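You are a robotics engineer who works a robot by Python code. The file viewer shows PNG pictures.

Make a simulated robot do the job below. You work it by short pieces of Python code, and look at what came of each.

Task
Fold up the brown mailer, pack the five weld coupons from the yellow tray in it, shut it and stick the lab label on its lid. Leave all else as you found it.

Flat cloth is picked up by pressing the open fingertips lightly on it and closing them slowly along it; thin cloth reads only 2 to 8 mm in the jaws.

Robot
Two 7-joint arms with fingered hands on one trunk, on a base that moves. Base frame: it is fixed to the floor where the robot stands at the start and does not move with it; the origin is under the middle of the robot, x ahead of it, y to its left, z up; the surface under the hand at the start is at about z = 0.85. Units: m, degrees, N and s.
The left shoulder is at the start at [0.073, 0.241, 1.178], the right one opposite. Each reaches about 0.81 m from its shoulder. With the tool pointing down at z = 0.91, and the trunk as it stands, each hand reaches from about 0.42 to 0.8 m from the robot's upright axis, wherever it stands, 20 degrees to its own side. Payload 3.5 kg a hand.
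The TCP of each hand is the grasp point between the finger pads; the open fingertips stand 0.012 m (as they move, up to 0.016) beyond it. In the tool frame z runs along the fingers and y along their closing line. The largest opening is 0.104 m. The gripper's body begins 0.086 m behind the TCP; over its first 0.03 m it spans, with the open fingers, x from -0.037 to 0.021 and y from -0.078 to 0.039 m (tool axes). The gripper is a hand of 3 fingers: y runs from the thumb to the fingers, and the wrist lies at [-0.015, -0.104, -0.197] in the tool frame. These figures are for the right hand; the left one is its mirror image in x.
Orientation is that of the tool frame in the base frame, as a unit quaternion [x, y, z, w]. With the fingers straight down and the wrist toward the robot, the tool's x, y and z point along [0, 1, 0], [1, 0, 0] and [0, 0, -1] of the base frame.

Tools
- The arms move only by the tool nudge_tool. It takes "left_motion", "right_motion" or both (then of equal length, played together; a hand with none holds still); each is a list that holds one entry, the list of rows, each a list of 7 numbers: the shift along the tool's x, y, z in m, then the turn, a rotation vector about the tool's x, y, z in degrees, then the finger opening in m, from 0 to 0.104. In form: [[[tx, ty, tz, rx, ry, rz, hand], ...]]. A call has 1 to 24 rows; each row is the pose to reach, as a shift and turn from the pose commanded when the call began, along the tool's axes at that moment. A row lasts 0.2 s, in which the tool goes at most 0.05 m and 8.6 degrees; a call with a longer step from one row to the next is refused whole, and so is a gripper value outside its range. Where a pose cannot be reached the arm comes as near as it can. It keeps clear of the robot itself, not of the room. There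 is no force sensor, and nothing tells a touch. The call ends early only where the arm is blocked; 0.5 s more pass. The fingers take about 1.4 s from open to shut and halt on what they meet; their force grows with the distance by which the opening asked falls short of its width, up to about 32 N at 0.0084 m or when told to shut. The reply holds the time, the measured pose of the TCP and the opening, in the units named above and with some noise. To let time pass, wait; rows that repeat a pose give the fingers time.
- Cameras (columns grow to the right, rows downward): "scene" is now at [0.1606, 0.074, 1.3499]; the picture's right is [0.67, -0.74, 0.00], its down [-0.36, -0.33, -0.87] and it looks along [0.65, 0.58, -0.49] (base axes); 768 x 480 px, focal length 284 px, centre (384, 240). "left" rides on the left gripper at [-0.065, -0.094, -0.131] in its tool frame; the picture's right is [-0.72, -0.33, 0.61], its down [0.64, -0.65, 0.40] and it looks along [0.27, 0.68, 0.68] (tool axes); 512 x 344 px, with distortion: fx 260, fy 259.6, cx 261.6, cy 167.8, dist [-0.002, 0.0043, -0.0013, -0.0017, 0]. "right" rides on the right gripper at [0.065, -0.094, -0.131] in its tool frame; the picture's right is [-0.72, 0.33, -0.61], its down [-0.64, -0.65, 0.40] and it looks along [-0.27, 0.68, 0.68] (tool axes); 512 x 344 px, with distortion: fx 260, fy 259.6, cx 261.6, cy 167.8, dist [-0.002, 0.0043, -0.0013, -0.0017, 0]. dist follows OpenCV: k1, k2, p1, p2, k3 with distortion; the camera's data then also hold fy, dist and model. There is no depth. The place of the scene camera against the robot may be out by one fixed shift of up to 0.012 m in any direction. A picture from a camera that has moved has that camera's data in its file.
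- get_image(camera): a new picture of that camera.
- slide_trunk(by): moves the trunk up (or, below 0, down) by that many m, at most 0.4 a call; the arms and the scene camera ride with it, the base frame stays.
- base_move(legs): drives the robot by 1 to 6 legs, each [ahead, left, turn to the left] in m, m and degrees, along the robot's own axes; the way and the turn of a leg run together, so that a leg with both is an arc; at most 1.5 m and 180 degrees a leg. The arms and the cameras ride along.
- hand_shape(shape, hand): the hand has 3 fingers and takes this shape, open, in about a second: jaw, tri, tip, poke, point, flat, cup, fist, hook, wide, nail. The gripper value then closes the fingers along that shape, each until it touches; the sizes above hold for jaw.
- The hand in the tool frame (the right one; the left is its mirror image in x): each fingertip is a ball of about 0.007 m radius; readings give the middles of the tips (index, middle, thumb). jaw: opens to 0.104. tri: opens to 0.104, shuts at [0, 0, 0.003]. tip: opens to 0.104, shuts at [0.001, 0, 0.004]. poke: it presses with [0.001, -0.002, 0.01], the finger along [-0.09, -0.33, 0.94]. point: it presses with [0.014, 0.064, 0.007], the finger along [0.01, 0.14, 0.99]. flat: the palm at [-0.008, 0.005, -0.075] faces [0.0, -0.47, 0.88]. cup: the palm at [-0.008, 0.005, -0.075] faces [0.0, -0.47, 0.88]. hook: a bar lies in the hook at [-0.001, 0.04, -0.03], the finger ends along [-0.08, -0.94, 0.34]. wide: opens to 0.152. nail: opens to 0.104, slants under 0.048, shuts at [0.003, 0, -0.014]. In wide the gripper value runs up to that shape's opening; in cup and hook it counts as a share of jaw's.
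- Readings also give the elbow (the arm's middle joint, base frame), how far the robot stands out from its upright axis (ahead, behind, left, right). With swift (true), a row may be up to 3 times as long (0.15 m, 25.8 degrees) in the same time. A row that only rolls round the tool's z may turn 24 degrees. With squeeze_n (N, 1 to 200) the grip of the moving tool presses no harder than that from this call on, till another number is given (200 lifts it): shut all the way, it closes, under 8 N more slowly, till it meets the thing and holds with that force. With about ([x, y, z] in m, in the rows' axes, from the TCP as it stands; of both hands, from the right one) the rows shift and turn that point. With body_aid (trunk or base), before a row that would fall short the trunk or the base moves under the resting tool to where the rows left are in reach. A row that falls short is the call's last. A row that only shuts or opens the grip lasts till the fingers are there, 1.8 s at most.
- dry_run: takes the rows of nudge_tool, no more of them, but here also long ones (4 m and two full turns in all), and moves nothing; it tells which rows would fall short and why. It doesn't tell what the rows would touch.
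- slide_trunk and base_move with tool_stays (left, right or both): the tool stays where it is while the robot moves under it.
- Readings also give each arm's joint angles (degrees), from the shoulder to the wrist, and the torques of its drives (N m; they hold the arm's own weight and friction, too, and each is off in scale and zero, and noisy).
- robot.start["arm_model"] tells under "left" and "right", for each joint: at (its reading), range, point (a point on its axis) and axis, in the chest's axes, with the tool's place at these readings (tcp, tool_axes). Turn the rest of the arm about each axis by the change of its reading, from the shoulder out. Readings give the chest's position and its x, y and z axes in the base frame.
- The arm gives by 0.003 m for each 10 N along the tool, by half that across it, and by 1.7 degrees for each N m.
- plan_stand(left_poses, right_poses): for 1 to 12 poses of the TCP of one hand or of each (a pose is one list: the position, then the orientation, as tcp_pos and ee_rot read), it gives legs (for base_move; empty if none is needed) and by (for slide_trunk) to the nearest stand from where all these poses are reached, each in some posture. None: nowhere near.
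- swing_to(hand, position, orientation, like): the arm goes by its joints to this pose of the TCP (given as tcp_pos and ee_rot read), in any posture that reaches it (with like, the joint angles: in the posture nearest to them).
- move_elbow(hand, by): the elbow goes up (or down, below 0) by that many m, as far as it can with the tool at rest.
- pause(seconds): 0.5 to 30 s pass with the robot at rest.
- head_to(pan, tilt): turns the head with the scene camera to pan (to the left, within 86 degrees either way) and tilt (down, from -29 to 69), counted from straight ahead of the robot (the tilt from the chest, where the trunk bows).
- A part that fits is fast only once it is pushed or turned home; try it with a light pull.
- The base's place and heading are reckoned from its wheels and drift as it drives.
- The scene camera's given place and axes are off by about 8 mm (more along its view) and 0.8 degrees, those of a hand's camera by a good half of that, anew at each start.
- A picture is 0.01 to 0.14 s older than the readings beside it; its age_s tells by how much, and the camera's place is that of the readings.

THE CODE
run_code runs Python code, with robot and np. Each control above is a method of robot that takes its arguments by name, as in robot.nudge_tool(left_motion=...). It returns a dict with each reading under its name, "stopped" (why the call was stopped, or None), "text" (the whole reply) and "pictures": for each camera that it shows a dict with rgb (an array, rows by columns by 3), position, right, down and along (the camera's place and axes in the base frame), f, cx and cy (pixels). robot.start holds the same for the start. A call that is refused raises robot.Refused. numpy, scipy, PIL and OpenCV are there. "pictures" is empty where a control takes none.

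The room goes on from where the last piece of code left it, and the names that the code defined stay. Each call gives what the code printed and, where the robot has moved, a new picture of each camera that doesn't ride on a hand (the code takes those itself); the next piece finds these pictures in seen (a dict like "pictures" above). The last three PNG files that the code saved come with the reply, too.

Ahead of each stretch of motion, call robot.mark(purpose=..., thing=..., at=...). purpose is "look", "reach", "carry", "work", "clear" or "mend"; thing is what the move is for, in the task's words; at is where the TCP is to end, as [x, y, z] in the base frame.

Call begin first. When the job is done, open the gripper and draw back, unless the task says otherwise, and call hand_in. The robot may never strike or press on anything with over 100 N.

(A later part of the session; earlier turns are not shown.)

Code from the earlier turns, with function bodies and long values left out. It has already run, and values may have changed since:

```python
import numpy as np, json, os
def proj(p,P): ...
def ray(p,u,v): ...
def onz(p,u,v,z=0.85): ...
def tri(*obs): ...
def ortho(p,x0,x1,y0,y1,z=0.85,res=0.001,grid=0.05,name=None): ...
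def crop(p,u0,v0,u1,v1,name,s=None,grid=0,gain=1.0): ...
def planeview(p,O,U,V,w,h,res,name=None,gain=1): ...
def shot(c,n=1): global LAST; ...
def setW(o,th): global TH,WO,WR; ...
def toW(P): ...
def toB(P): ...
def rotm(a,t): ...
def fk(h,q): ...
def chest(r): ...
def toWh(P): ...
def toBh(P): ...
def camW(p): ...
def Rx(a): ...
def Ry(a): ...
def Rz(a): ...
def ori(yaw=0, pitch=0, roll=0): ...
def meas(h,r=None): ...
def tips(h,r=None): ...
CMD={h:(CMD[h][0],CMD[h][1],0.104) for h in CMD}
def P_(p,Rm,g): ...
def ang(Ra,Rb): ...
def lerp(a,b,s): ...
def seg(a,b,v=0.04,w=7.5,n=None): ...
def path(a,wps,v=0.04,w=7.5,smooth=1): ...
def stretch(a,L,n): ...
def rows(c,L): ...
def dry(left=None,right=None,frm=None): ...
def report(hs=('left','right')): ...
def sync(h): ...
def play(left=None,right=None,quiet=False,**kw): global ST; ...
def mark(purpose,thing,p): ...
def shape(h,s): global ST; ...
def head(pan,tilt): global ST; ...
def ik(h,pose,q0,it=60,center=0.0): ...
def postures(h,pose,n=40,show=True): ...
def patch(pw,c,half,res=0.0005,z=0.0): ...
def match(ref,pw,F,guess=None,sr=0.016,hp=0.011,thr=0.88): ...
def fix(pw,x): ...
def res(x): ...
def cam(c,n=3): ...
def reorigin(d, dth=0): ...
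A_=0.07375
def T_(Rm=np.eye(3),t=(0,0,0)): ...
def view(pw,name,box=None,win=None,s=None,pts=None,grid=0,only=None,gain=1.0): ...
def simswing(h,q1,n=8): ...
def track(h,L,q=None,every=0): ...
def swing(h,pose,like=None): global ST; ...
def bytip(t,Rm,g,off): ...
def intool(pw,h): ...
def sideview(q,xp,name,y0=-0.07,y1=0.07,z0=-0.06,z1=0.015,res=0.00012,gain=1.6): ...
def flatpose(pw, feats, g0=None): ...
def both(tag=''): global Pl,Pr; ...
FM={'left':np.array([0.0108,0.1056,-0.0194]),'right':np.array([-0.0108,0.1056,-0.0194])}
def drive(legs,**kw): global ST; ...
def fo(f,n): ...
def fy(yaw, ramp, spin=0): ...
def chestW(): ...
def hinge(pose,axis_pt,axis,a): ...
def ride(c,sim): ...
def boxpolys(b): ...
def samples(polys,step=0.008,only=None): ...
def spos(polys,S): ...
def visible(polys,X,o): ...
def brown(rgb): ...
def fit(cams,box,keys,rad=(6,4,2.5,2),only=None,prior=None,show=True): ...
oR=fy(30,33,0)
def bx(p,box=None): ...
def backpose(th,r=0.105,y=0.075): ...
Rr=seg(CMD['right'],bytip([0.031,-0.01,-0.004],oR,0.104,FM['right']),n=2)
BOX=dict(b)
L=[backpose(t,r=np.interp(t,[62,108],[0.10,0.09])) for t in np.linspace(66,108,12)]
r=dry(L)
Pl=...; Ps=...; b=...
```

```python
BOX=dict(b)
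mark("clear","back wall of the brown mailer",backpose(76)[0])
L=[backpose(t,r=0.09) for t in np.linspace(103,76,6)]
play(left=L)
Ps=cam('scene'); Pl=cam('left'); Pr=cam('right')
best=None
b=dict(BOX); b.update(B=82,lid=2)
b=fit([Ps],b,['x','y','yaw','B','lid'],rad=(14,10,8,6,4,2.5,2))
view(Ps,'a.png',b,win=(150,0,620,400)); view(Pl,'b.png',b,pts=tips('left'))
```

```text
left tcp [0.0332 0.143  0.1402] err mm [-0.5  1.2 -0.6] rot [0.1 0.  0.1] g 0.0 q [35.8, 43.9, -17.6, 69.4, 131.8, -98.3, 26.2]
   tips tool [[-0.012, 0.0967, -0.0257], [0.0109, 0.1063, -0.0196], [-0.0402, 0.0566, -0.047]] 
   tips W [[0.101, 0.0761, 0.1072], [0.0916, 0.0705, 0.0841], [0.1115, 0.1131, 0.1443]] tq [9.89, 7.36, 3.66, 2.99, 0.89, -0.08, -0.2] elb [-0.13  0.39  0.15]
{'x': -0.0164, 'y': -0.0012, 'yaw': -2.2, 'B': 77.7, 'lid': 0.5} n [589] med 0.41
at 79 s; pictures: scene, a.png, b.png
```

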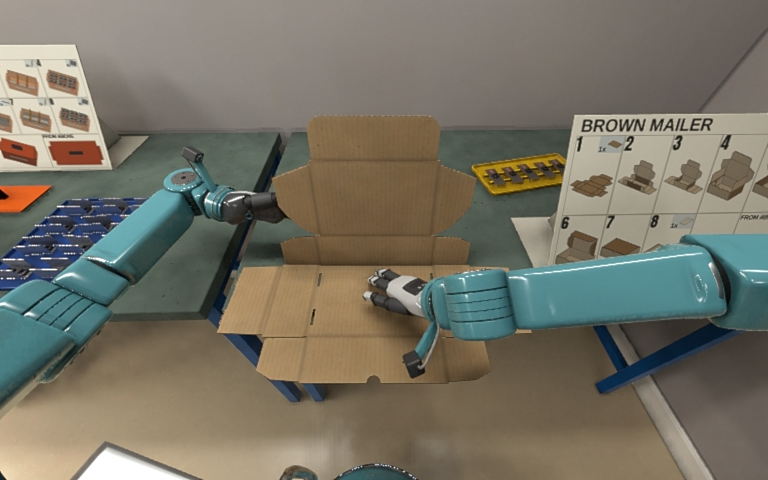

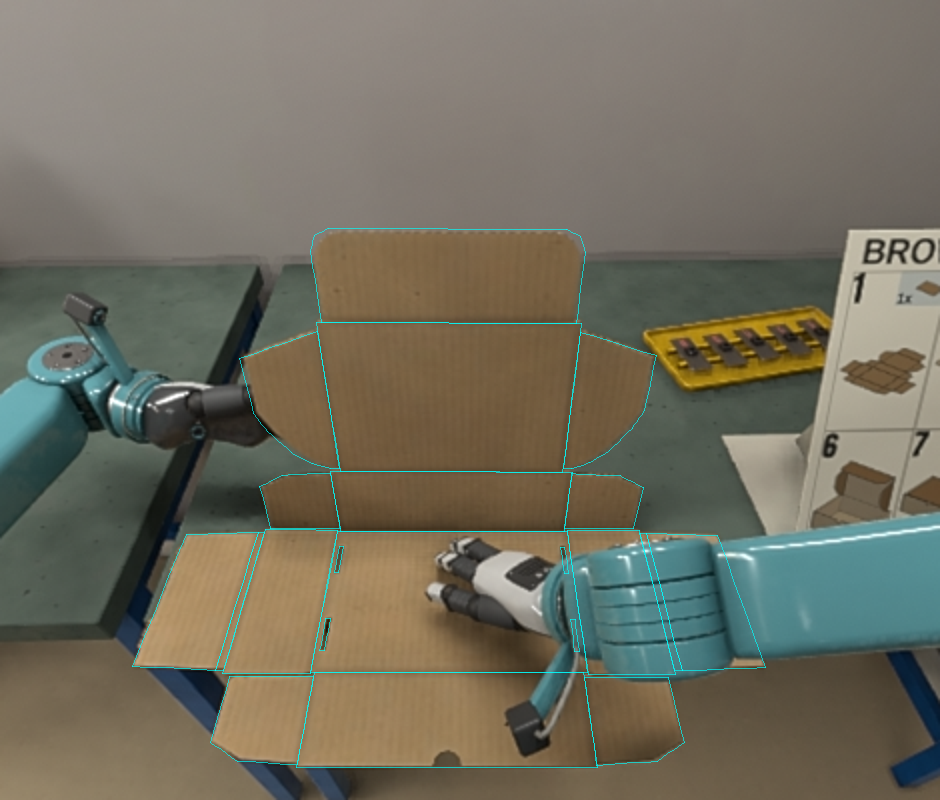

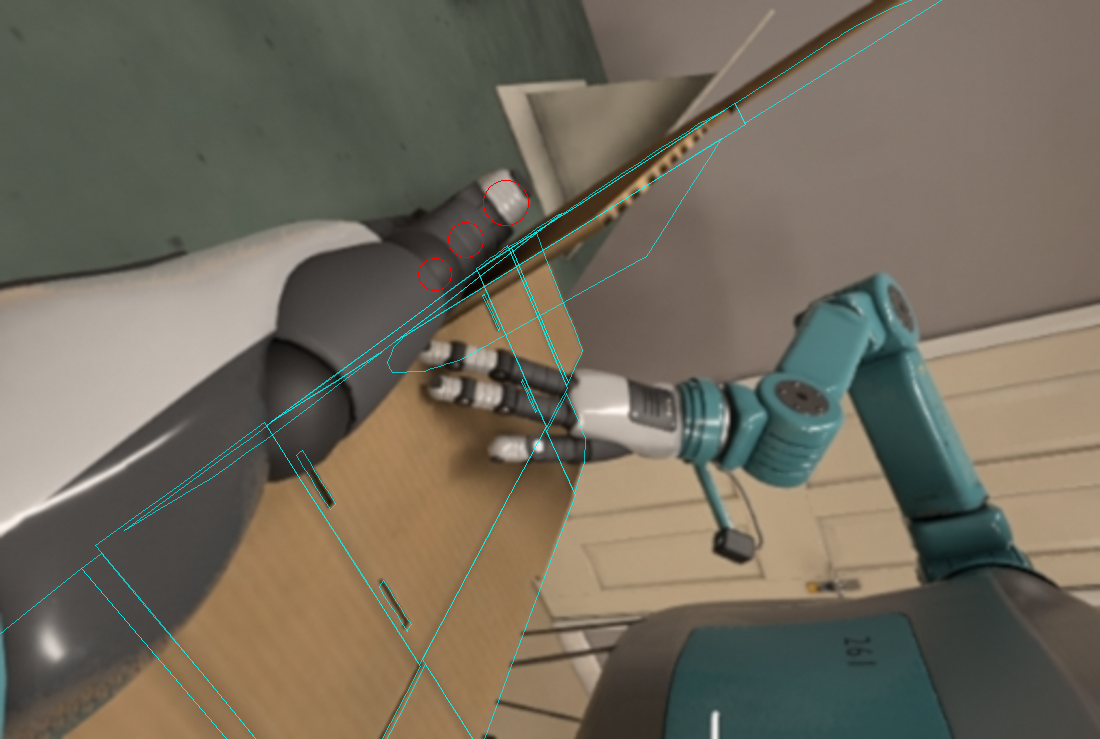

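```python
BOX=dict(b)
def backpose(th,r=0.105,y=0.075,ds=0):
    t=np.radians(th); u=np.array([np.cos(t),0,np.sin(t)]); v=np.array([-np.sin(t),0,np.cos(t)])
    yaw=np.interp(th,[28,60,90,130],[-84,-88,-92,-96]); spin=np.interp(th,[28,60,90,130],[-160,-128,-98,-65])-ds
    return bytip(bx(np.array([A_,y,0])+r*u-0.009*v),fy(yaw,15,spin),0.104,FM['left'])
mark("work","back wall of the brown mailer",backpose(120,0.068)[0])
L=[backpose(t,r=np.interp(t,[76,95],[0.09,0.068]),ds=np.interp(t,[76,110],[0,6])) for t in np.linspace(81,120,9)]
r=dry(L)
if 'every row' in r['text']:
    play(left=L)
    Ps=cam('scene'); Pr=cam('right')
    b=dict(BOX); b.update(B=116,lid=1)
    b=fit([Ps],b,['x','y','yaw','B','lid'],rad=(10,8,6,4,2.5,2))
    view(Ps,'a.png',b,win=(150,0,620,400))
```

```text
every row is in reach
left fingertips at the last pose, as now bent (base frame): [[0.161, 0.659, 0.938], [0.165, 0.655, 0.914], [0.146, 0.692, 0.977]]
left tcp [-0.026   0.1602  0.0845] err mm [0.2 1.2 1.2] rot [-0.1 -0.2  0.6] g 0.096 q [28.2, 46.4, -14.5, 81.8, 120.5, -99.9, -2.7]
   tips tool [[-0.0102, 0.0968, -0.0257], [0.0111, 0.1083, -0.0209], [-0.0406, 0.0566, -0.0464]] 
   tips W [[0.0331, 0.0789, 0.0879], [0.0378, 0.0718, 0.0647], [0.0294, 0.1153, 0.1282]] tq [6.77, 7.33, 3.19, 3.78, 0.72, -0.51, -0.11] elb [-0.15  0.41  0.14]
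{'x': -0.0155, 'y': -0.0016, 'yaw': -2.1, 'B': 125.5, 'lid': -12.6} n [532] med 0.48
at 81 s; pictures: scene, a.png
```

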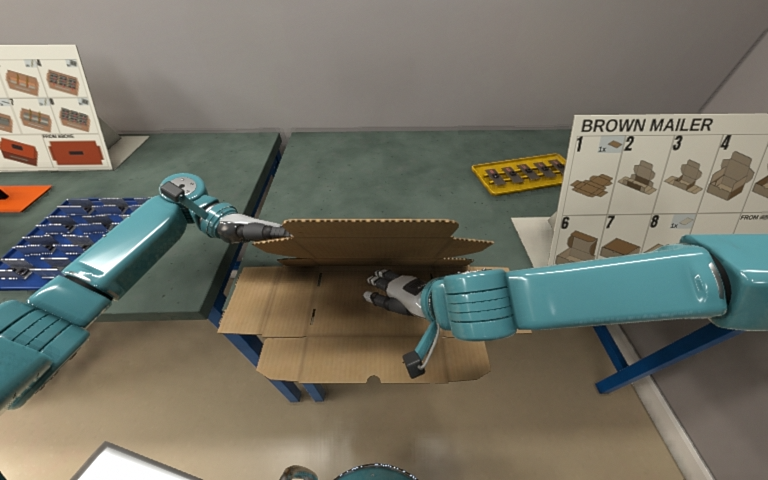

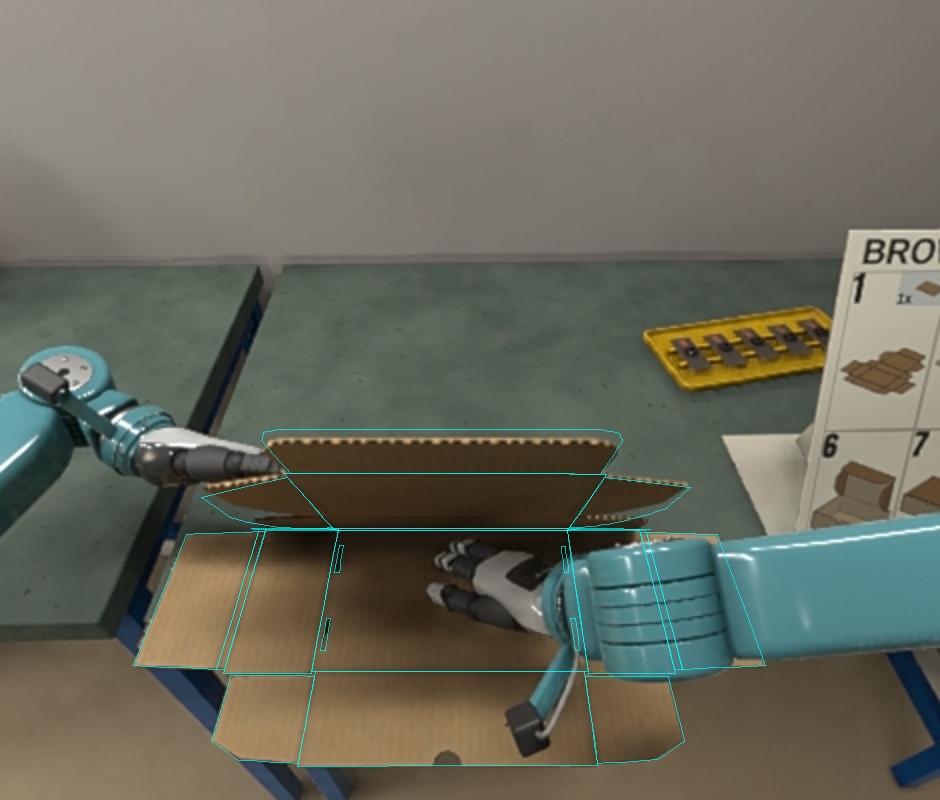

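```python
mark("clear","back wall of the brown mailer",[0.0,0.28,0.12])
L=[backpose(t,r=0.068,y=np.interp(t,[80,100],[0.10,0.075]),ds=np.interp(t,[76,110],[0,6])) for t in np.linspace(113,80,5)]
L+=seg(L[-1],bytip([0.085,0.205,0.07],fy(-82,18,-90),0.104,FM['left']),v=0.035)
r=dry(L)
if 'every row' in r['text']:
    play(left=L)
    Ps=cam('scene'); Pl=cam('left')
    b=dict(BOX); b.update(B=89,lid=0,dL=0)
    b=fit([Ps],b,['x','y','yaw','B','lid'],rad=(10,8,6,4,2.5,2))
    view(Ps,'a.png',b,win=(150,0,620,400)); view(Pl,'b.png',b)
```

```text
every row is in reach
left fingertips at the last pose, as now bent (base frame): [[0.163, 0.803, 0.944], [0.164, 0.799, 0.919], [0.145, 0.831, 0.986]]
left tcp [0.0055 0.272  0.106 ] err mm [-2.6  0.5 -0.2] rot [ 0.1 -0.1  0.2] g 0.096 q [22.6, 57.6, -6.3, 67.9, 129.5, -104.3, 0.3]
   tips tool [[-0.0125, 0.0957, -0.0252], [0.0112, 0.106, -0.0194], [-0.0406, 0.0566, -0.0464]] 
   tips W [[0.0826, 0.2095, 0.0955], [0.0829, 0.2057, 0.0693], [0.078, 0.2428, 0.136]] tq [7.46, 10.58, 4.35, 1.98, 0.72, -0.18, -0.08] elb [-0.17  0.45  0.18]
{'x': -0.0161, 'y': -0.0015, 'yaw': -2.2, 'B': 36.1, 'lid': 47.4} n [486] med 0.47
at 83 s; pictures: scene, a.png, b.png
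```

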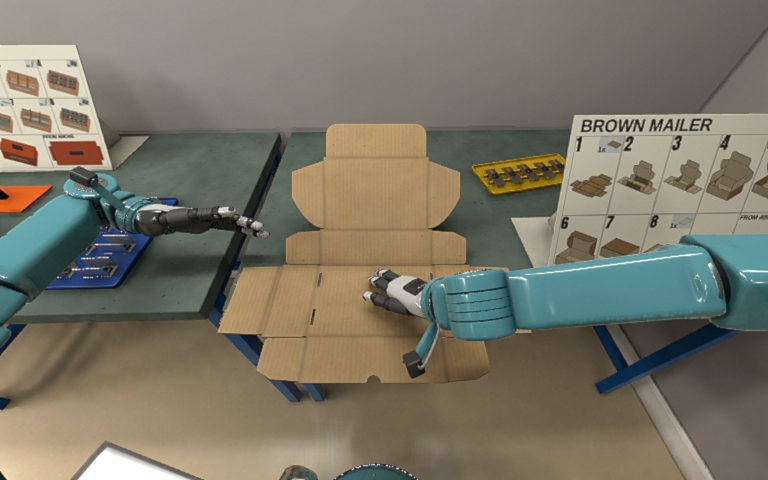

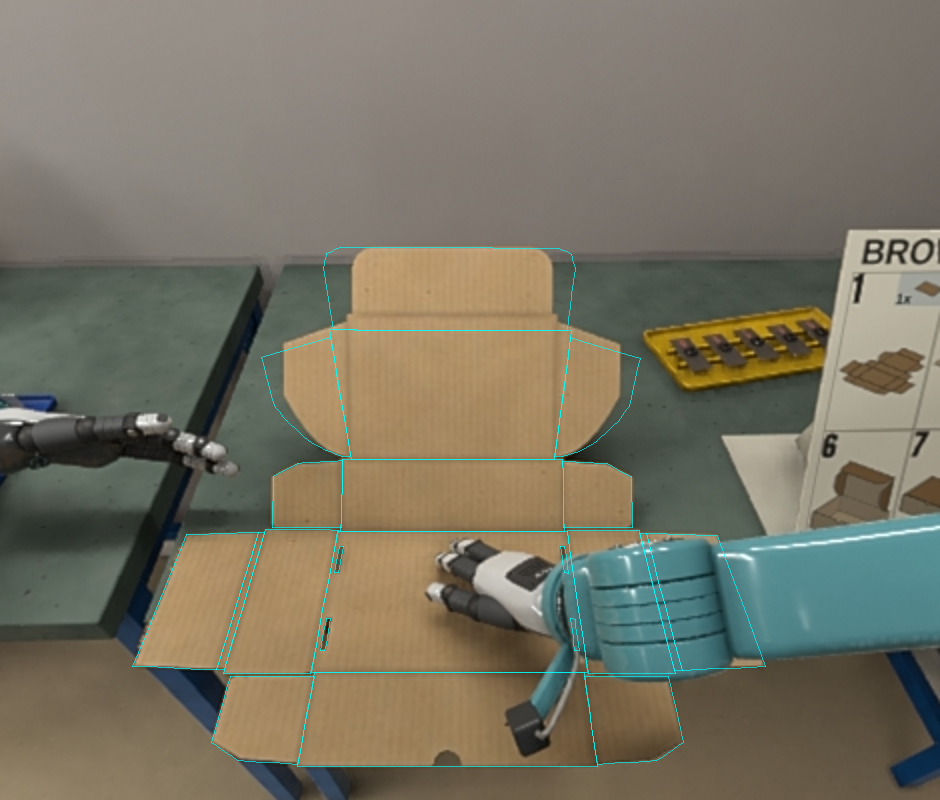

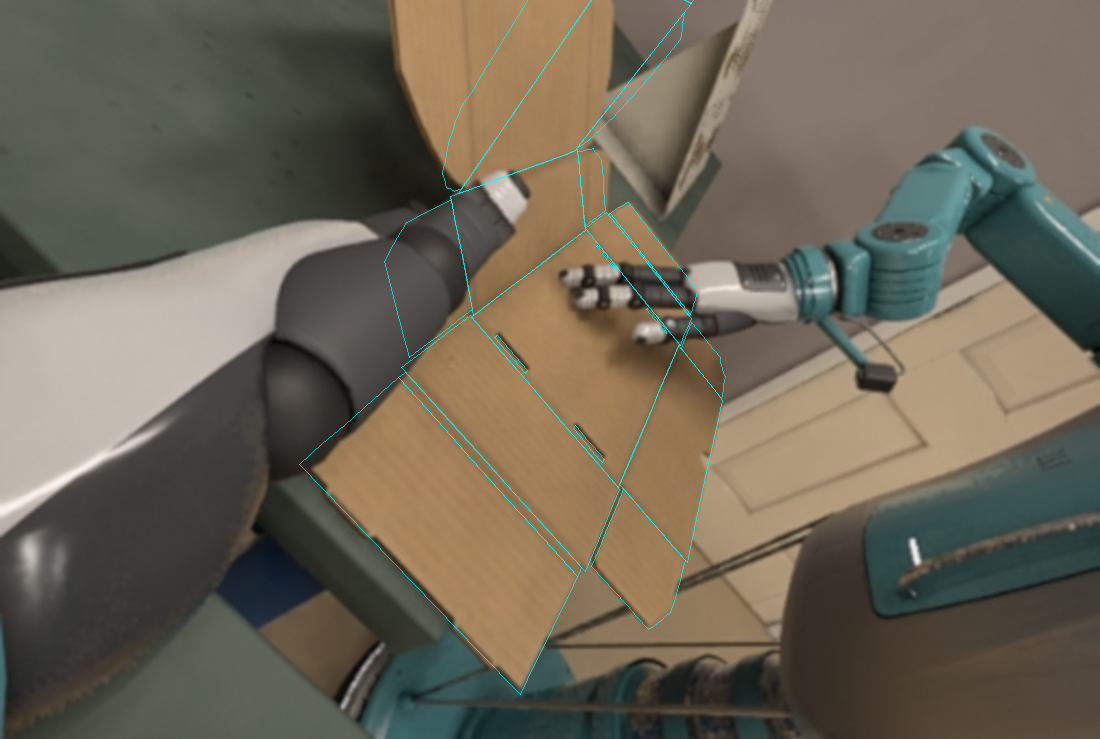

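```python
b=dict(BOX); b.update(B=38,lid=-2,dL=0)
b=fit([Ps],b,['x','y','yaw','B','lid','tuck'],rad=(6,4,2.5,2))
b=fit([Ps,Pl],b,['B','lid','tuck','dL','dR','eBL'],rad=(4,2.5,2))
ST=robot.pause(seconds=2.0)
Ps=cam('scene'); Pl=cam('left')
b2=fit([Ps],b,['x','y','yaw','B','lid','tuck'],rad=(6,4,2.5,2))
b2=fit([Ps,Pl],b2,['B','lid','tuck','dL','dR','eBL'],rad=(4,2.5,2))
view(Ps,'a.png',b2,win=(180,60,600,400))
```

```text
{'x': -0.0162, 'y': -0.0011, 'yaw': -2.1, 'B': 38.3, 'lid': 9.8, 'tuck': -11.0} n [607] med 0.49
{'B': 37.7, 'lid': 8.3, 'tuck': -5.1, 'dL': 5.6, 'dR': 7.0, 'eBL': -0.1} n [592, 297] med 0.5
{'x': -0.0161, 'y': -0.001, 'yaw': -2.1, 'B': 35.7, 'lid': 11.9, 'tuck': -6.7} n [572] med 0.45
{'B': 36.9, 'lid': 8.9, 'tuck': -3.5, 'dL': 9.0, 'dR': 8.4, 'eBL': 0.4} n [565, 332] med 0.49
at 85 s; pictures: scene, a.png
```

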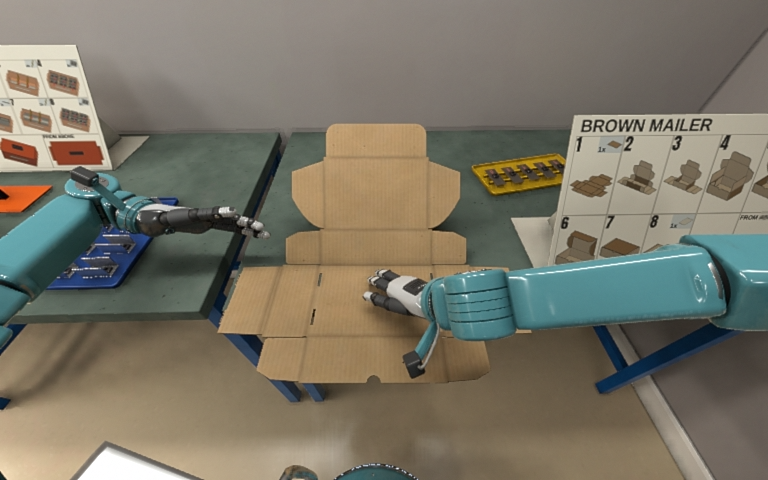

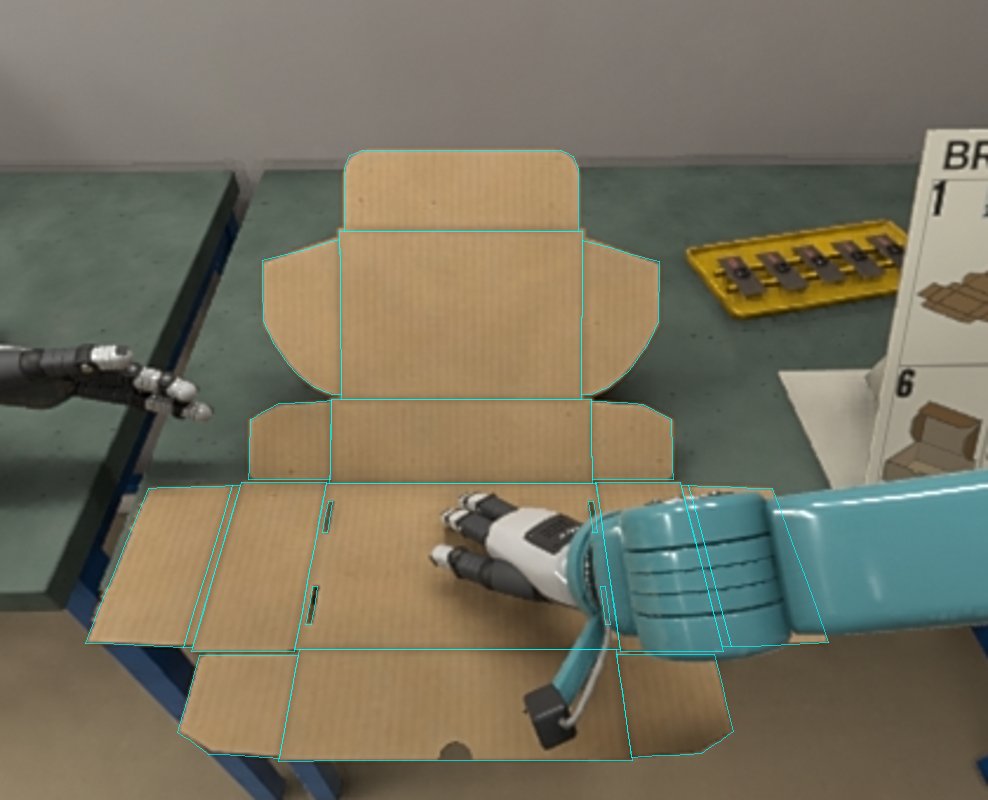

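```python
BOX=dict(b); BOX.update(B=41,lid=0,tuck=0,dL=0,dR=0,eBL=0)
mark("reach","front wall of the brown mailer",[-0.16,0.16,-0.03])
sync('left')
Rr=seg(CMD['right'],bytip([0.040,-0.012,0.0115],oR,0.104,FM['right']),n=2)
Rr+=seg(Rr[-1],bytip([0.079,-0.014,0.0105],fy(36,35,0),0.104,FM['right']),n=5)
oH=fy(82,40,50)
Rr+=path(Rr[-1],[bytip([0.05,-0.02,0.028],fy(50,37,15),0.104,FM['right']),bytip([0.022,-0.025,0.025],oH,0.104,FM['right'])],v=0.03,w=8.2)
L=path(CMD['left'],[bytip([-0.06,0.20,0.06],fy(-78,12,-45),0.104,FM['left']),bytip([-0.175,0.11,0.03],fy(-72,3,0),0.104,FM['left']),bytip([-0.178,0.07,-0.018],fy(-68,0,0),0.104,FM['left'])],v=0.04,w=8.2)
print(len(L),len(Rr))
n=max(len(L),len(Rr)); L=stretch(CMD['left'],L,n)
track('left',L);track('right',Rr)
r=dry(L,Rr)
if 'every row' in r['text']:
    play(left=L,right=Rr)
    Ps=cam('scene')
    b=dict(BOX); b.update(x=0.006,yaw=-1.5)
    b=fit([Ps],b,['x','y','yaw','B'],rad=(8,6,4,2.5,2))
    view(Ps,'a.png',b,win=(150,60,620,440),pts=list(tips('left'))+list(tips('right')))
```

```text
14 13
left end [-48   0  21 128  88 -64 -96] worst 0.0 margin 8.7 elb [-0.54  0.31  0.14] wr [-0.27  0.32  0.04]
right end [  68   10  -59   69  -90   94 -172] worst 0.0721 margin 0.0 elb [-0.21 -0.33  0.19] wr [ 0.04 -0.21  0.22]
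right hand would fall short: row 11, 12, 13, 14 (row 11: joint 7 at its end (1 is at the shoulder); short by 0.003 m and 3.0 degrees; another posture of the arm reaches the last pose; with body_aid the robot looks for a place from which the rows are in reach)
left fingertips at the last pose, as now bent (base frame): [[-0.053, 0.567, 0.833], [-0.028, 0.575, 0.832], [-0.105, 0.579, 0.834]]
right fingertips at the last pose, as now bent (base frame): [[0.176, 0.562, 0.895], [0.19, 0.562, 0.874], [0.164, 0.538, 0.941]]
at 85 s; pictures: scene
```

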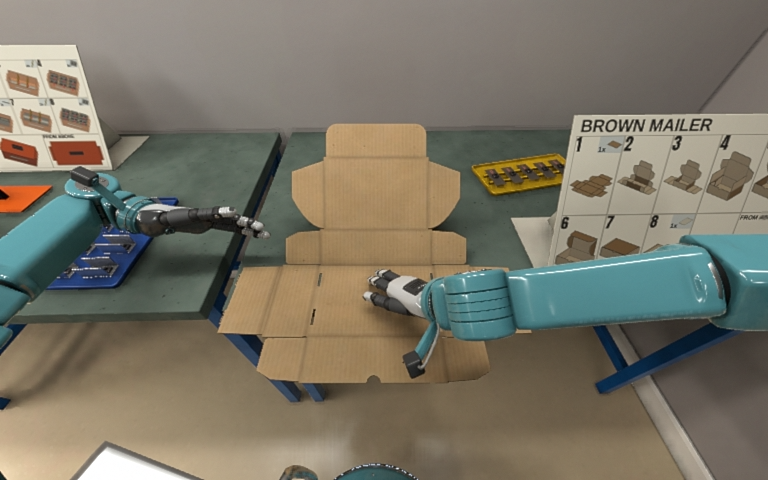

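```python
def backpose(th,r=0.105,y=0.075,ds=0,box=None):
    t=np.radians(th); u=np.array([np.cos(t),0,np.sin(t)]); v=np.array([-np.sin(t),0,np.cos(t)])
    yaw=np.interp(th,[28,60,90,130,170],[-82,-86,-91,-95,-90]); spin=np.interp(th,[28,60,90,130,175],[-158,-128,-98,-65,-20])-ds
    ramp=np.interp(th,[20,45,130,170],[21,15,15,20])
    return bytip(bx(np.array([A_,y,0])+r*u-0.009*v,box),fy(yaw,ramp,spin),0.104,FM['left'])
mark("reach","back wall of the brown mailer",[0.15,0.26,0.11])
nb=dict(x=0.011,y=-0.001,yaw=-1.8)
oR=fy(32,29,0)
Rr=seg(CMD['right'],bytip([0.040,-0.012,0.0115],fy(30,33),0.104,FM['right']),n=2)
Rr+=seg(Rr[-1],bytip([0.081,-0.016,0.0105],fy(31,33,0),0.104,FM['right']),n=5)
Rr+=seg(Rr[-1],bytip([0.05,-0.012,0.016],oR,0.104,FM['right']),n=2)
Rr+=seg(Rr[-1],bytip([0.044,-0.012,-0.003],oR,0.104,FM['right']),n=4)
L=seg(CMD['left'],backpose(27,0.085,0.205,box=nb),n=12)
track('left',L);track('right',Rr)
r=dry(L,Rr)
if 'every row' in r['text']:
    play(left=L,right=Rr)
    Ps=cam('scene'); Pl=cam('left')
    b=dict(BOX); b.update(nb)
    b=fit([Ps],b,['x','y','yaw','B'],rad=(8,6,4,2.5,2))
    b=fit([Ps,Pl],b,['B','lid'],rad=(8,6,4,2.5,2))
    view(Ps,'a.png',b,win=(150,60,620,440),pts=list(tips('left'))+list(tips('right'))); view(Pl,'b.png',b)
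```

```text
left end [  56   41  -23   11  133 -113   46] worst 0.0066 margin 0.0 elb [-0.07  0.36  0.2 ] wr [0.15 0.47 0.07]
right end [  91   18 -113  112 -142   50 -112] worst 0.0002 margin 21.7 elb [-0.2  -0.38  0.28] wr [-0.13 -0.13  0.18]
left hand would fall short: row 11, 12, 13 (row 11: joint 6 at its end (1 is at the shoulder); short by 0.013 m and 6.0 degrees; the last pose is in reach with the trunk moved by -0.1 m; with body_aid the robot looks for a place from which the rows are in reach)
left fingertips at the last pose, as now bent (base frame): [[0.261, 0.843, 0.892], [0.247, 0.825, 0.881], [0.265, 0.89, 0.916]]
right fingertips at the last pose, as now bent (base frame): [[0.182, 0.589, 0.852], [0.206, 0.583, 0.846], [0.136, 0.573, 0.875]]
at 85 s; pictures: scene
```

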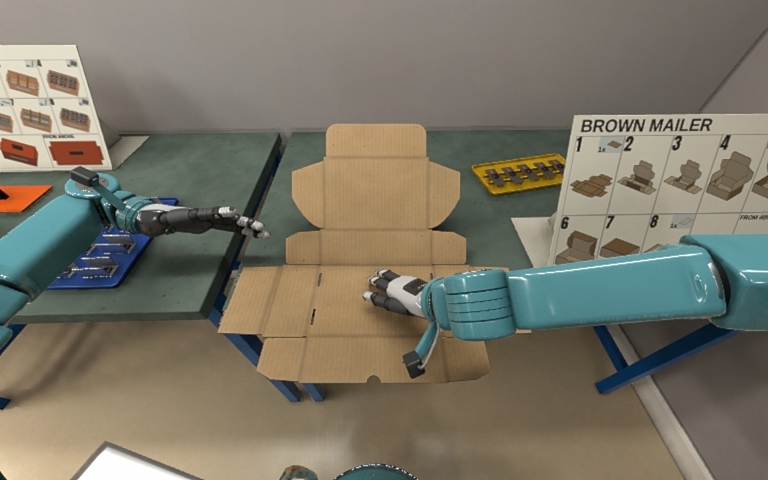

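```python
pre=bytip([0.18,0.185,0.05],fy(-73,22,-152),0.104,FM['left'])
L=seg(CMD['left'],bytip([0.13,0.205,0.06],fy(-76,21,-125),0.104,FM['left']),n=7); L+=seg(L[-1],pre,n=6)
track('left',L)
r=dry(L,Rr)
if 'every row' in r['text']:
    play(left=L,right=Rr)
    Ps=cam('scene'); Pl=cam('left')
    b=dict(BOX); b.update(nb)
    b=fit([Ps],b,['x','y','yaw','B'],rad=(8,6,4,2.5,2))
    b=fit([Ps,Pl],b,['B','lid'],rad=(8,6,4,2.5,2))
    view(Ps,'a.png',b,win=(150,60,620,440),pts=list(tips('left'))+list(tips('right'))); view(Pl,'b.png',b)
```

```text
left end [ 31  50 -13  56 143 -86  55] worst 0.0 margin 11.0 elb [-0.15  0.42  0.16] wr [0.12 0.45 0.1 ]
every row is in reach
left fingertips at the last pose, as now bent (base frame): [[0.272, 0.834, 0.914], [0.261, 0.815, 0.9], [0.269, 0.879, 0.942]]
right fingertips at the last pose, as now bent (base frame): [[0.182, 0.589, 0.852], [0.206, 0.583, 0.846], [0.136, 0.573, 0.875]]
left tcp [0.1447 0.2313 0.1396] err mm [ 1.4  1.2 -1.3] rot [-0.4 -0.3 -0.3] g 0.096 q [32.2, 49.0, -11.8, 53.9, 141.2, -87.6, 55.4]
   tips tool [[-0.0125, 0.0957, -0.0252], [0.0106, 0.1055, -0.0185], [-0.0406, 0.0566, -0.0464]] 
   tips W [[0.1996, 0.1979, 0.0633], [0.1817, 0.1848, 0.0498], [0.2129, 0.2401, 0.0918]] tq [8.18, 10.01, 4.3, 3.18, 0.84, -0.05, -0.13] elb [-0.14  0.42  0.16]
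right tcp [-0.0495 -0.0586 -0.0178] err mm [2.  0.4 2.9] rot [ 0.5 -1.2 -0.1] g 0.0 q [90.4, 18.1, -112.6, 112.1, -144.4, 50.2, -111.3]
   tips tool [[0.0112, 0.0971, -0.0254], [-0.012, 0.1088, -0.023], [0.0403, 0.0571, -0.0476]] 
   tips W [[0.0267, 0.0022, 0.0083], [0.049, -0.0113, 0.0061], [-0.0228, 0.0058, 0.0301]] tq [6.81, 0.12, 2.95, 1.58, 0.37, -0.16, 0.03] elb [-0.19 -0.38  0.28]
{'x': 0.008, 'y': -0.0094, 'yaw': 1.0, 'B': 40.0} n [580] med 0.49
{'B': 45.8, 'lid': -6.4} n [570, 325] med 0.5
at 88 s; pictures: scene, a.png, b.png
```

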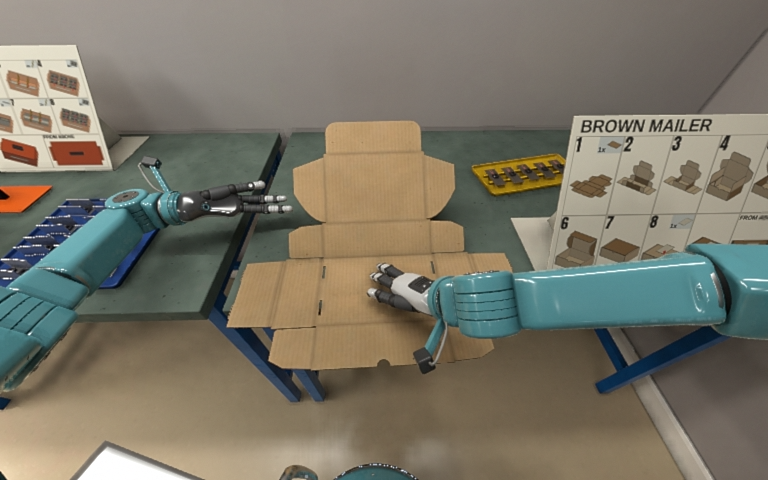

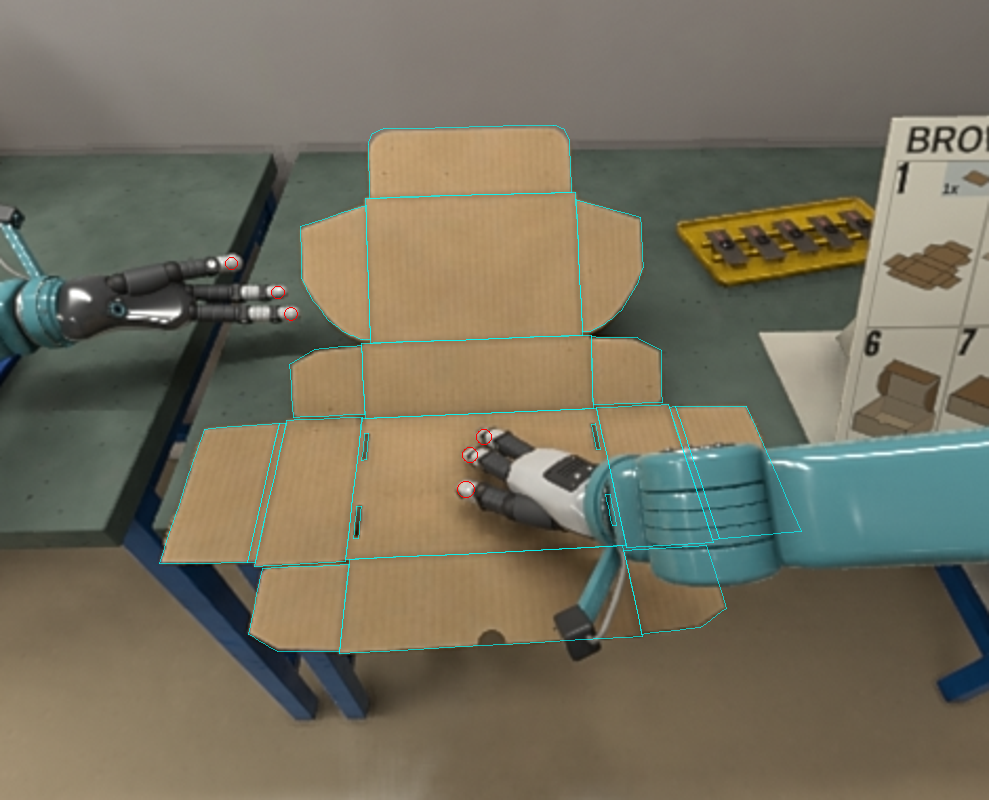

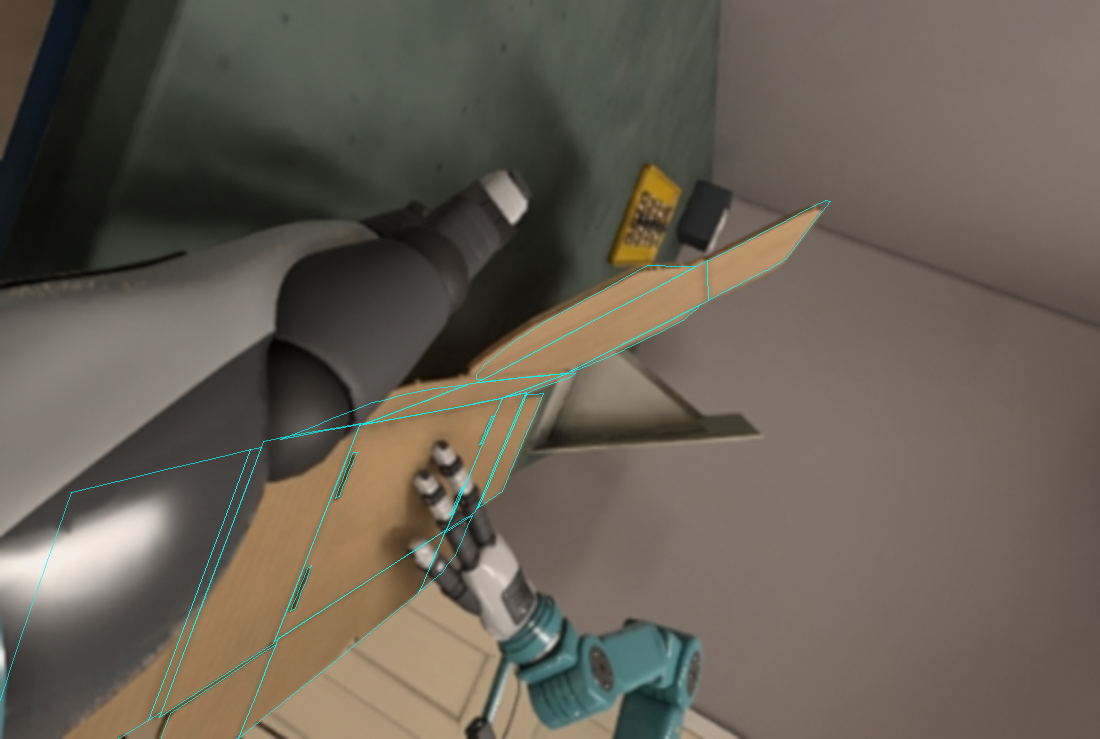

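```python
BOX=dict(b); BOX.update(B=42,lid=0)
mark("work","back wall of the brown mailer",backpose(125,0.068)[0])
L=seg(CMD['left'],backpose(34,0.105,0.07),n=4)
L+=[backpose(t,r=np.interp(t,[34,90],[0.105,0.068]),y=0.065,ds=np.interp(t,[60,110],[0,6])) for t in np.linspace(39,125,16)]
Rr=seg(CMD['right'],bytip([0.044,-0.012,-0.005],oR,0.104,FM['right']),n=2)
track('left',L)
r=dry(L,Rr)
if 'every row' in r['text']:
    play(left=L,right=Rr)
    Ps=cam('scene'); Pr=cam('right')
    b=dict(BOX); b.update(B=122,lid=0)
    b=fit([Ps],b,['x','y','yaw','B'],rad=(8,6,4,2.5,2))
    view(Ps,'a.png',b,win=(150,60,620,440),pts=list(tips('left'))+list(tips('right')))
```

```text
left end [  33   44  -17   79  117 -100   -6] worst 0.0 margin 14.4 elb [-0.14  0.39  0.14] wr [0.13 0.31 0.14]
every row is in reach
left fingertips at the last pose, as now bent (base frame): [[0.18, 0.651, 0.935], [0.187, 0.647, 0.911], [0.163, 0.683, 0.974]]
right fingertips at the last pose, as now bent (base frame): [[0.183, 0.588, 0.85], [0.209, 0.585, 0.849], [0.136, 0.573, 0.873]]
left tcp [-0.008   0.1451  0.0768] err mm [3.7 0.9 0.7] rot [-0.4 -0.2  0. ] g 0.096 q [33.3, 43.7, -17.6, 77.8, 117.3, -99.8, -6.6]
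   tips tool [[-0.0125, 0.0957, -0.0252], [0.0118, 0.1058, -0.0202], [-0.0412, 0.0558, -0.0471]] 
   tips W [[0.0476, 0.063, 0.0871], [0.0539, 0.0575, 0.0617], [0.0435, 0.1004, 0.1256]] tq [8.31, 6.9, 2.81, 2.56, 0.29, -0.66, 0.0] elb [-0.14  0.39  0.14]
right tcp [-0.0483 -0.0578 -0.0158] err mm [3.2 1.2 6.9] rot [ 1.  -2.4 -0.1] g 0.0961 q [90.0, 18.4, -112.3, 112.6, -146.1, 50.4, -110.6]
   tips tool [[0.0109, 0.096, -0.0247], [-0.0101, 0.1058, -0.0199], [0.0403, 0.0571, -0.0476]] 
   tips W [[0.0266, 0.002, 0.0117], [0.0462, -0.0106, 0.0073], [-0.0226, 0.0062, 0.0332]] tq [4.68, 0.23, -0.93, 1.88, 1.38, 0.45, -0.04] elb [-0.2  -0.38  0.28]
{'x': 0.0081, 'y': -0.0096, 'yaw': 1.2, 'B': 121.0} n [559] med 0.44
at 93 s; pictures: scene, a.png
```

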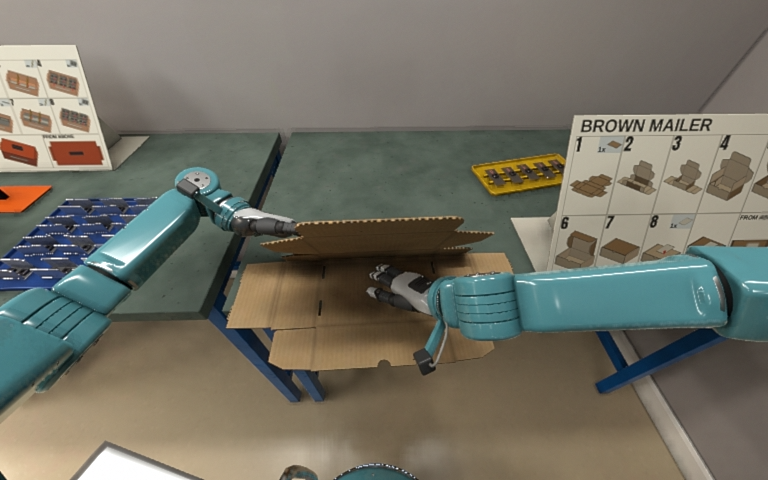

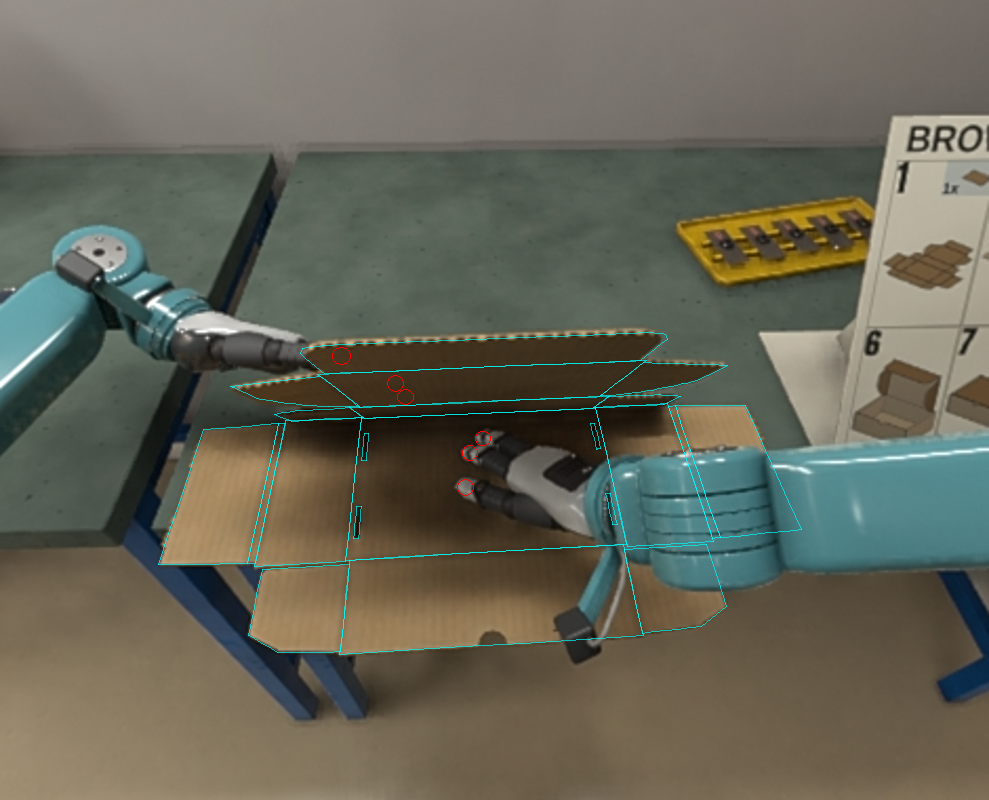

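```python
BOX=dict(b)
mark("work","back wall of the brown mailer",backpose(168,0.066)[0])
L=[backpose(t,r=0.068,y=0.065,ds=6) for t in (127,129)]
Rr=[CMD['right']]*2+seg(CMD['right'],bytip([0.035,-0.014,0.011],oR,0.104,FM['right']),n=2)
oS=fy(42,32,0)
Rr+=path(Rr[-1],[bytip([-0.005,-0.05,0.018],oR,0.104,FM['right']),bytip([0.005,-0.20,0.02],oS,0.104,FM['right']),bytip([0.035,-0.232,0.016],oS,0.104,FM['right'])],v=0.035)
Rr+=seg(Rr[-1],bytip([0.037,-0.234,0.0],oS,0.104,FM['right']),n=3)
track('right',Rr)
r=dry(L,Rr)
if 'every row' in r['text']:
    play(left=L,right=Rr)
    Ps=cam('scene'); Pr=cam('right')
    b=dict(BOX); b.update(B=125,lid=0)
    b=fit([Ps],b,['x','y','yaw','B'],rad=(8,6,4,2.5,2))
    view(Ps,'a.png',b,win=(150,60,700,440),pts=list(tips('left'))+list(tips('right'))); view(Pr,'b.png',b)
```

```text
right end [ 103   49 -124  104  -90   27 -172] worst 0.0821 margin 0.0 elb [-0.31 -0.49  0.33] wr [-0.11 -0.37  0.19]
right hand would fall short: row 13, 14, 15, 16 (row 13: joint 3, 7 at its end (1 is at the shoulder); short by 0.022 m and 0.0 degrees; another posture of the arm reaches the last pose; with body_aid the robot looks for a place from which the rows are in reach)
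left fingertips at the last pose, as now bent (base frame): [[0.175, 0.649, 0.933], [0.184, 0.646, 0.909], [0.156, 0.681, 0.971]]
right fingertips at the last pose, as now bent (base frame): [[0.259, 0.376, 0.856], [0.283, 0.375, 0.85], [0.217, 0.355, 0.881]]
at 93 s; pictures: scene
```

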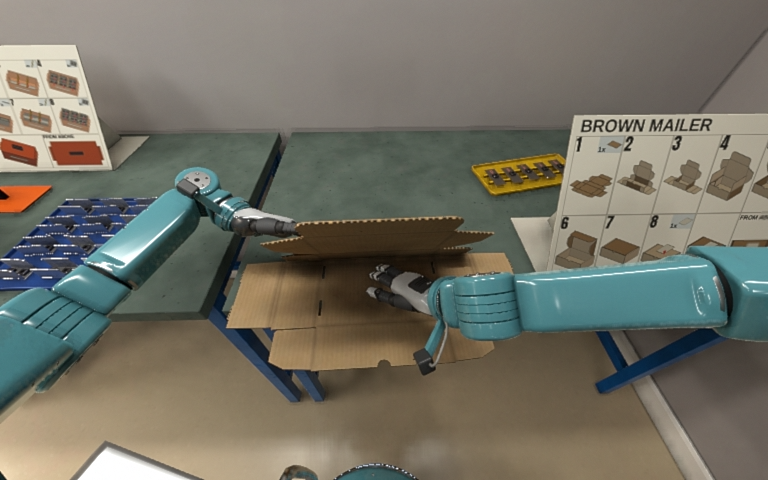

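```python
Rr=[CMD['right']]*2+seg(CMD['right'],bytip([0.035,-0.014,0.011],oR,0.104,FM['right']),n=2)
oS=fy(12,33,0)
Rr+=path(Rr[-1],[bytip([-0.005,-0.05,0.018],fy(28,29),0.104,FM['right']),bytip([0.0,-0.215,0.02],fy(14,30),0.104,FM['right']),bytip([0.035,-0.25,0.016],oS,0.104,FM['right'])],v=0.035)
Rr+=seg(Rr[-1],bytip([0.037,-0.252,0.0],oS,0.104,FM['right']),n=3)
track('right',Rr)
r=dry(L,Rr)
if 'every row' in r['text']:
    play(left=L,right=Rr)
    Ps=cam('scene'); Pr=cam('right')
    b=dict(BOX); b.update(B=125,lid=0)
    b=fit([Ps],b,['x','y','yaw','B'],rad=(8,6,4,2.5,2))
    view(Ps,'a.png',b,win=(150,60,700,440),pts=list(tips('left'))+list(tips('right'))); view(Pr,'b.png',b)
```

```text
right end [  99   49 -119  120 -137   46 -116] worst 0.0001 margin 12.5 elb [-0.31 -0.49  0.32] wr [-0.15 -0.3   0.2 ]
every row is in reach
left fingertips at the last pose, as now bent (base frame): [[0.175, 0.649, 0.933], [0.184, 0.646, 0.909], [0.156, 0.681, 0.971]]
right fingertips at the last pose, as now bent (base frame): [[0.27, 0.371, 0.856], [0.29, 0.358, 0.85], [0.223, 0.374, 0.881]]
left tcp [-0.0143  0.1463  0.0707] err mm [0.5 0.8 0.7] rot [-0.   0.1 -0.2] g 0.0001 q [32.4, 44.0, -17.5, 79.3, 116.1, -99.5, -9.1]
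   tips tool [[-0.0109, 0.094, -0.0211], [0.0103, 0.1058, -0.02], [-0.0412, 0.0575, -0.0473]] 
   tips W [[0.0349, 0.0633, 0.0807], [0.0452, 0.0567, 0.0598], [0.0343, 0.0986, 0.1218]] tq [9.05, 6.6, 4.43, 2.93, 0.82, 0.0, -0.1] elb [-0.14  0.39  0.14]
right tcp [-0.0684 -0.2616 -0.0083] err mm [1.4 2.1 2. ] rot [ 0.3 -1.2  0.2] g 0.0961 q [97.2, 49.6, -117.5, 120.8, -138.7, 46.4, -116.0]
   tips tool [[0.0109, 0.096, -0.0247], [-0.01, 0.1091, -0.0229], [0.0403, 0.0571, -0.0476]] 
   tips W [[0.0245, -0.2303, 0.0103], [0.0416, -0.248, 0.0076], [-0.0182, -0.2095, 0.0356]] tq [6.0, 0.21, 3.59, 0.54, 0.09, -0.02, 0.12] elb [-0.31 -0.49  0.31]
{'x': 0.0099, 'y': -0.0269, 'yaw': 2.6, 'B': 125.4} n [123] med 0.5
at 97 s; pictures: scene, a.png, b.png
```

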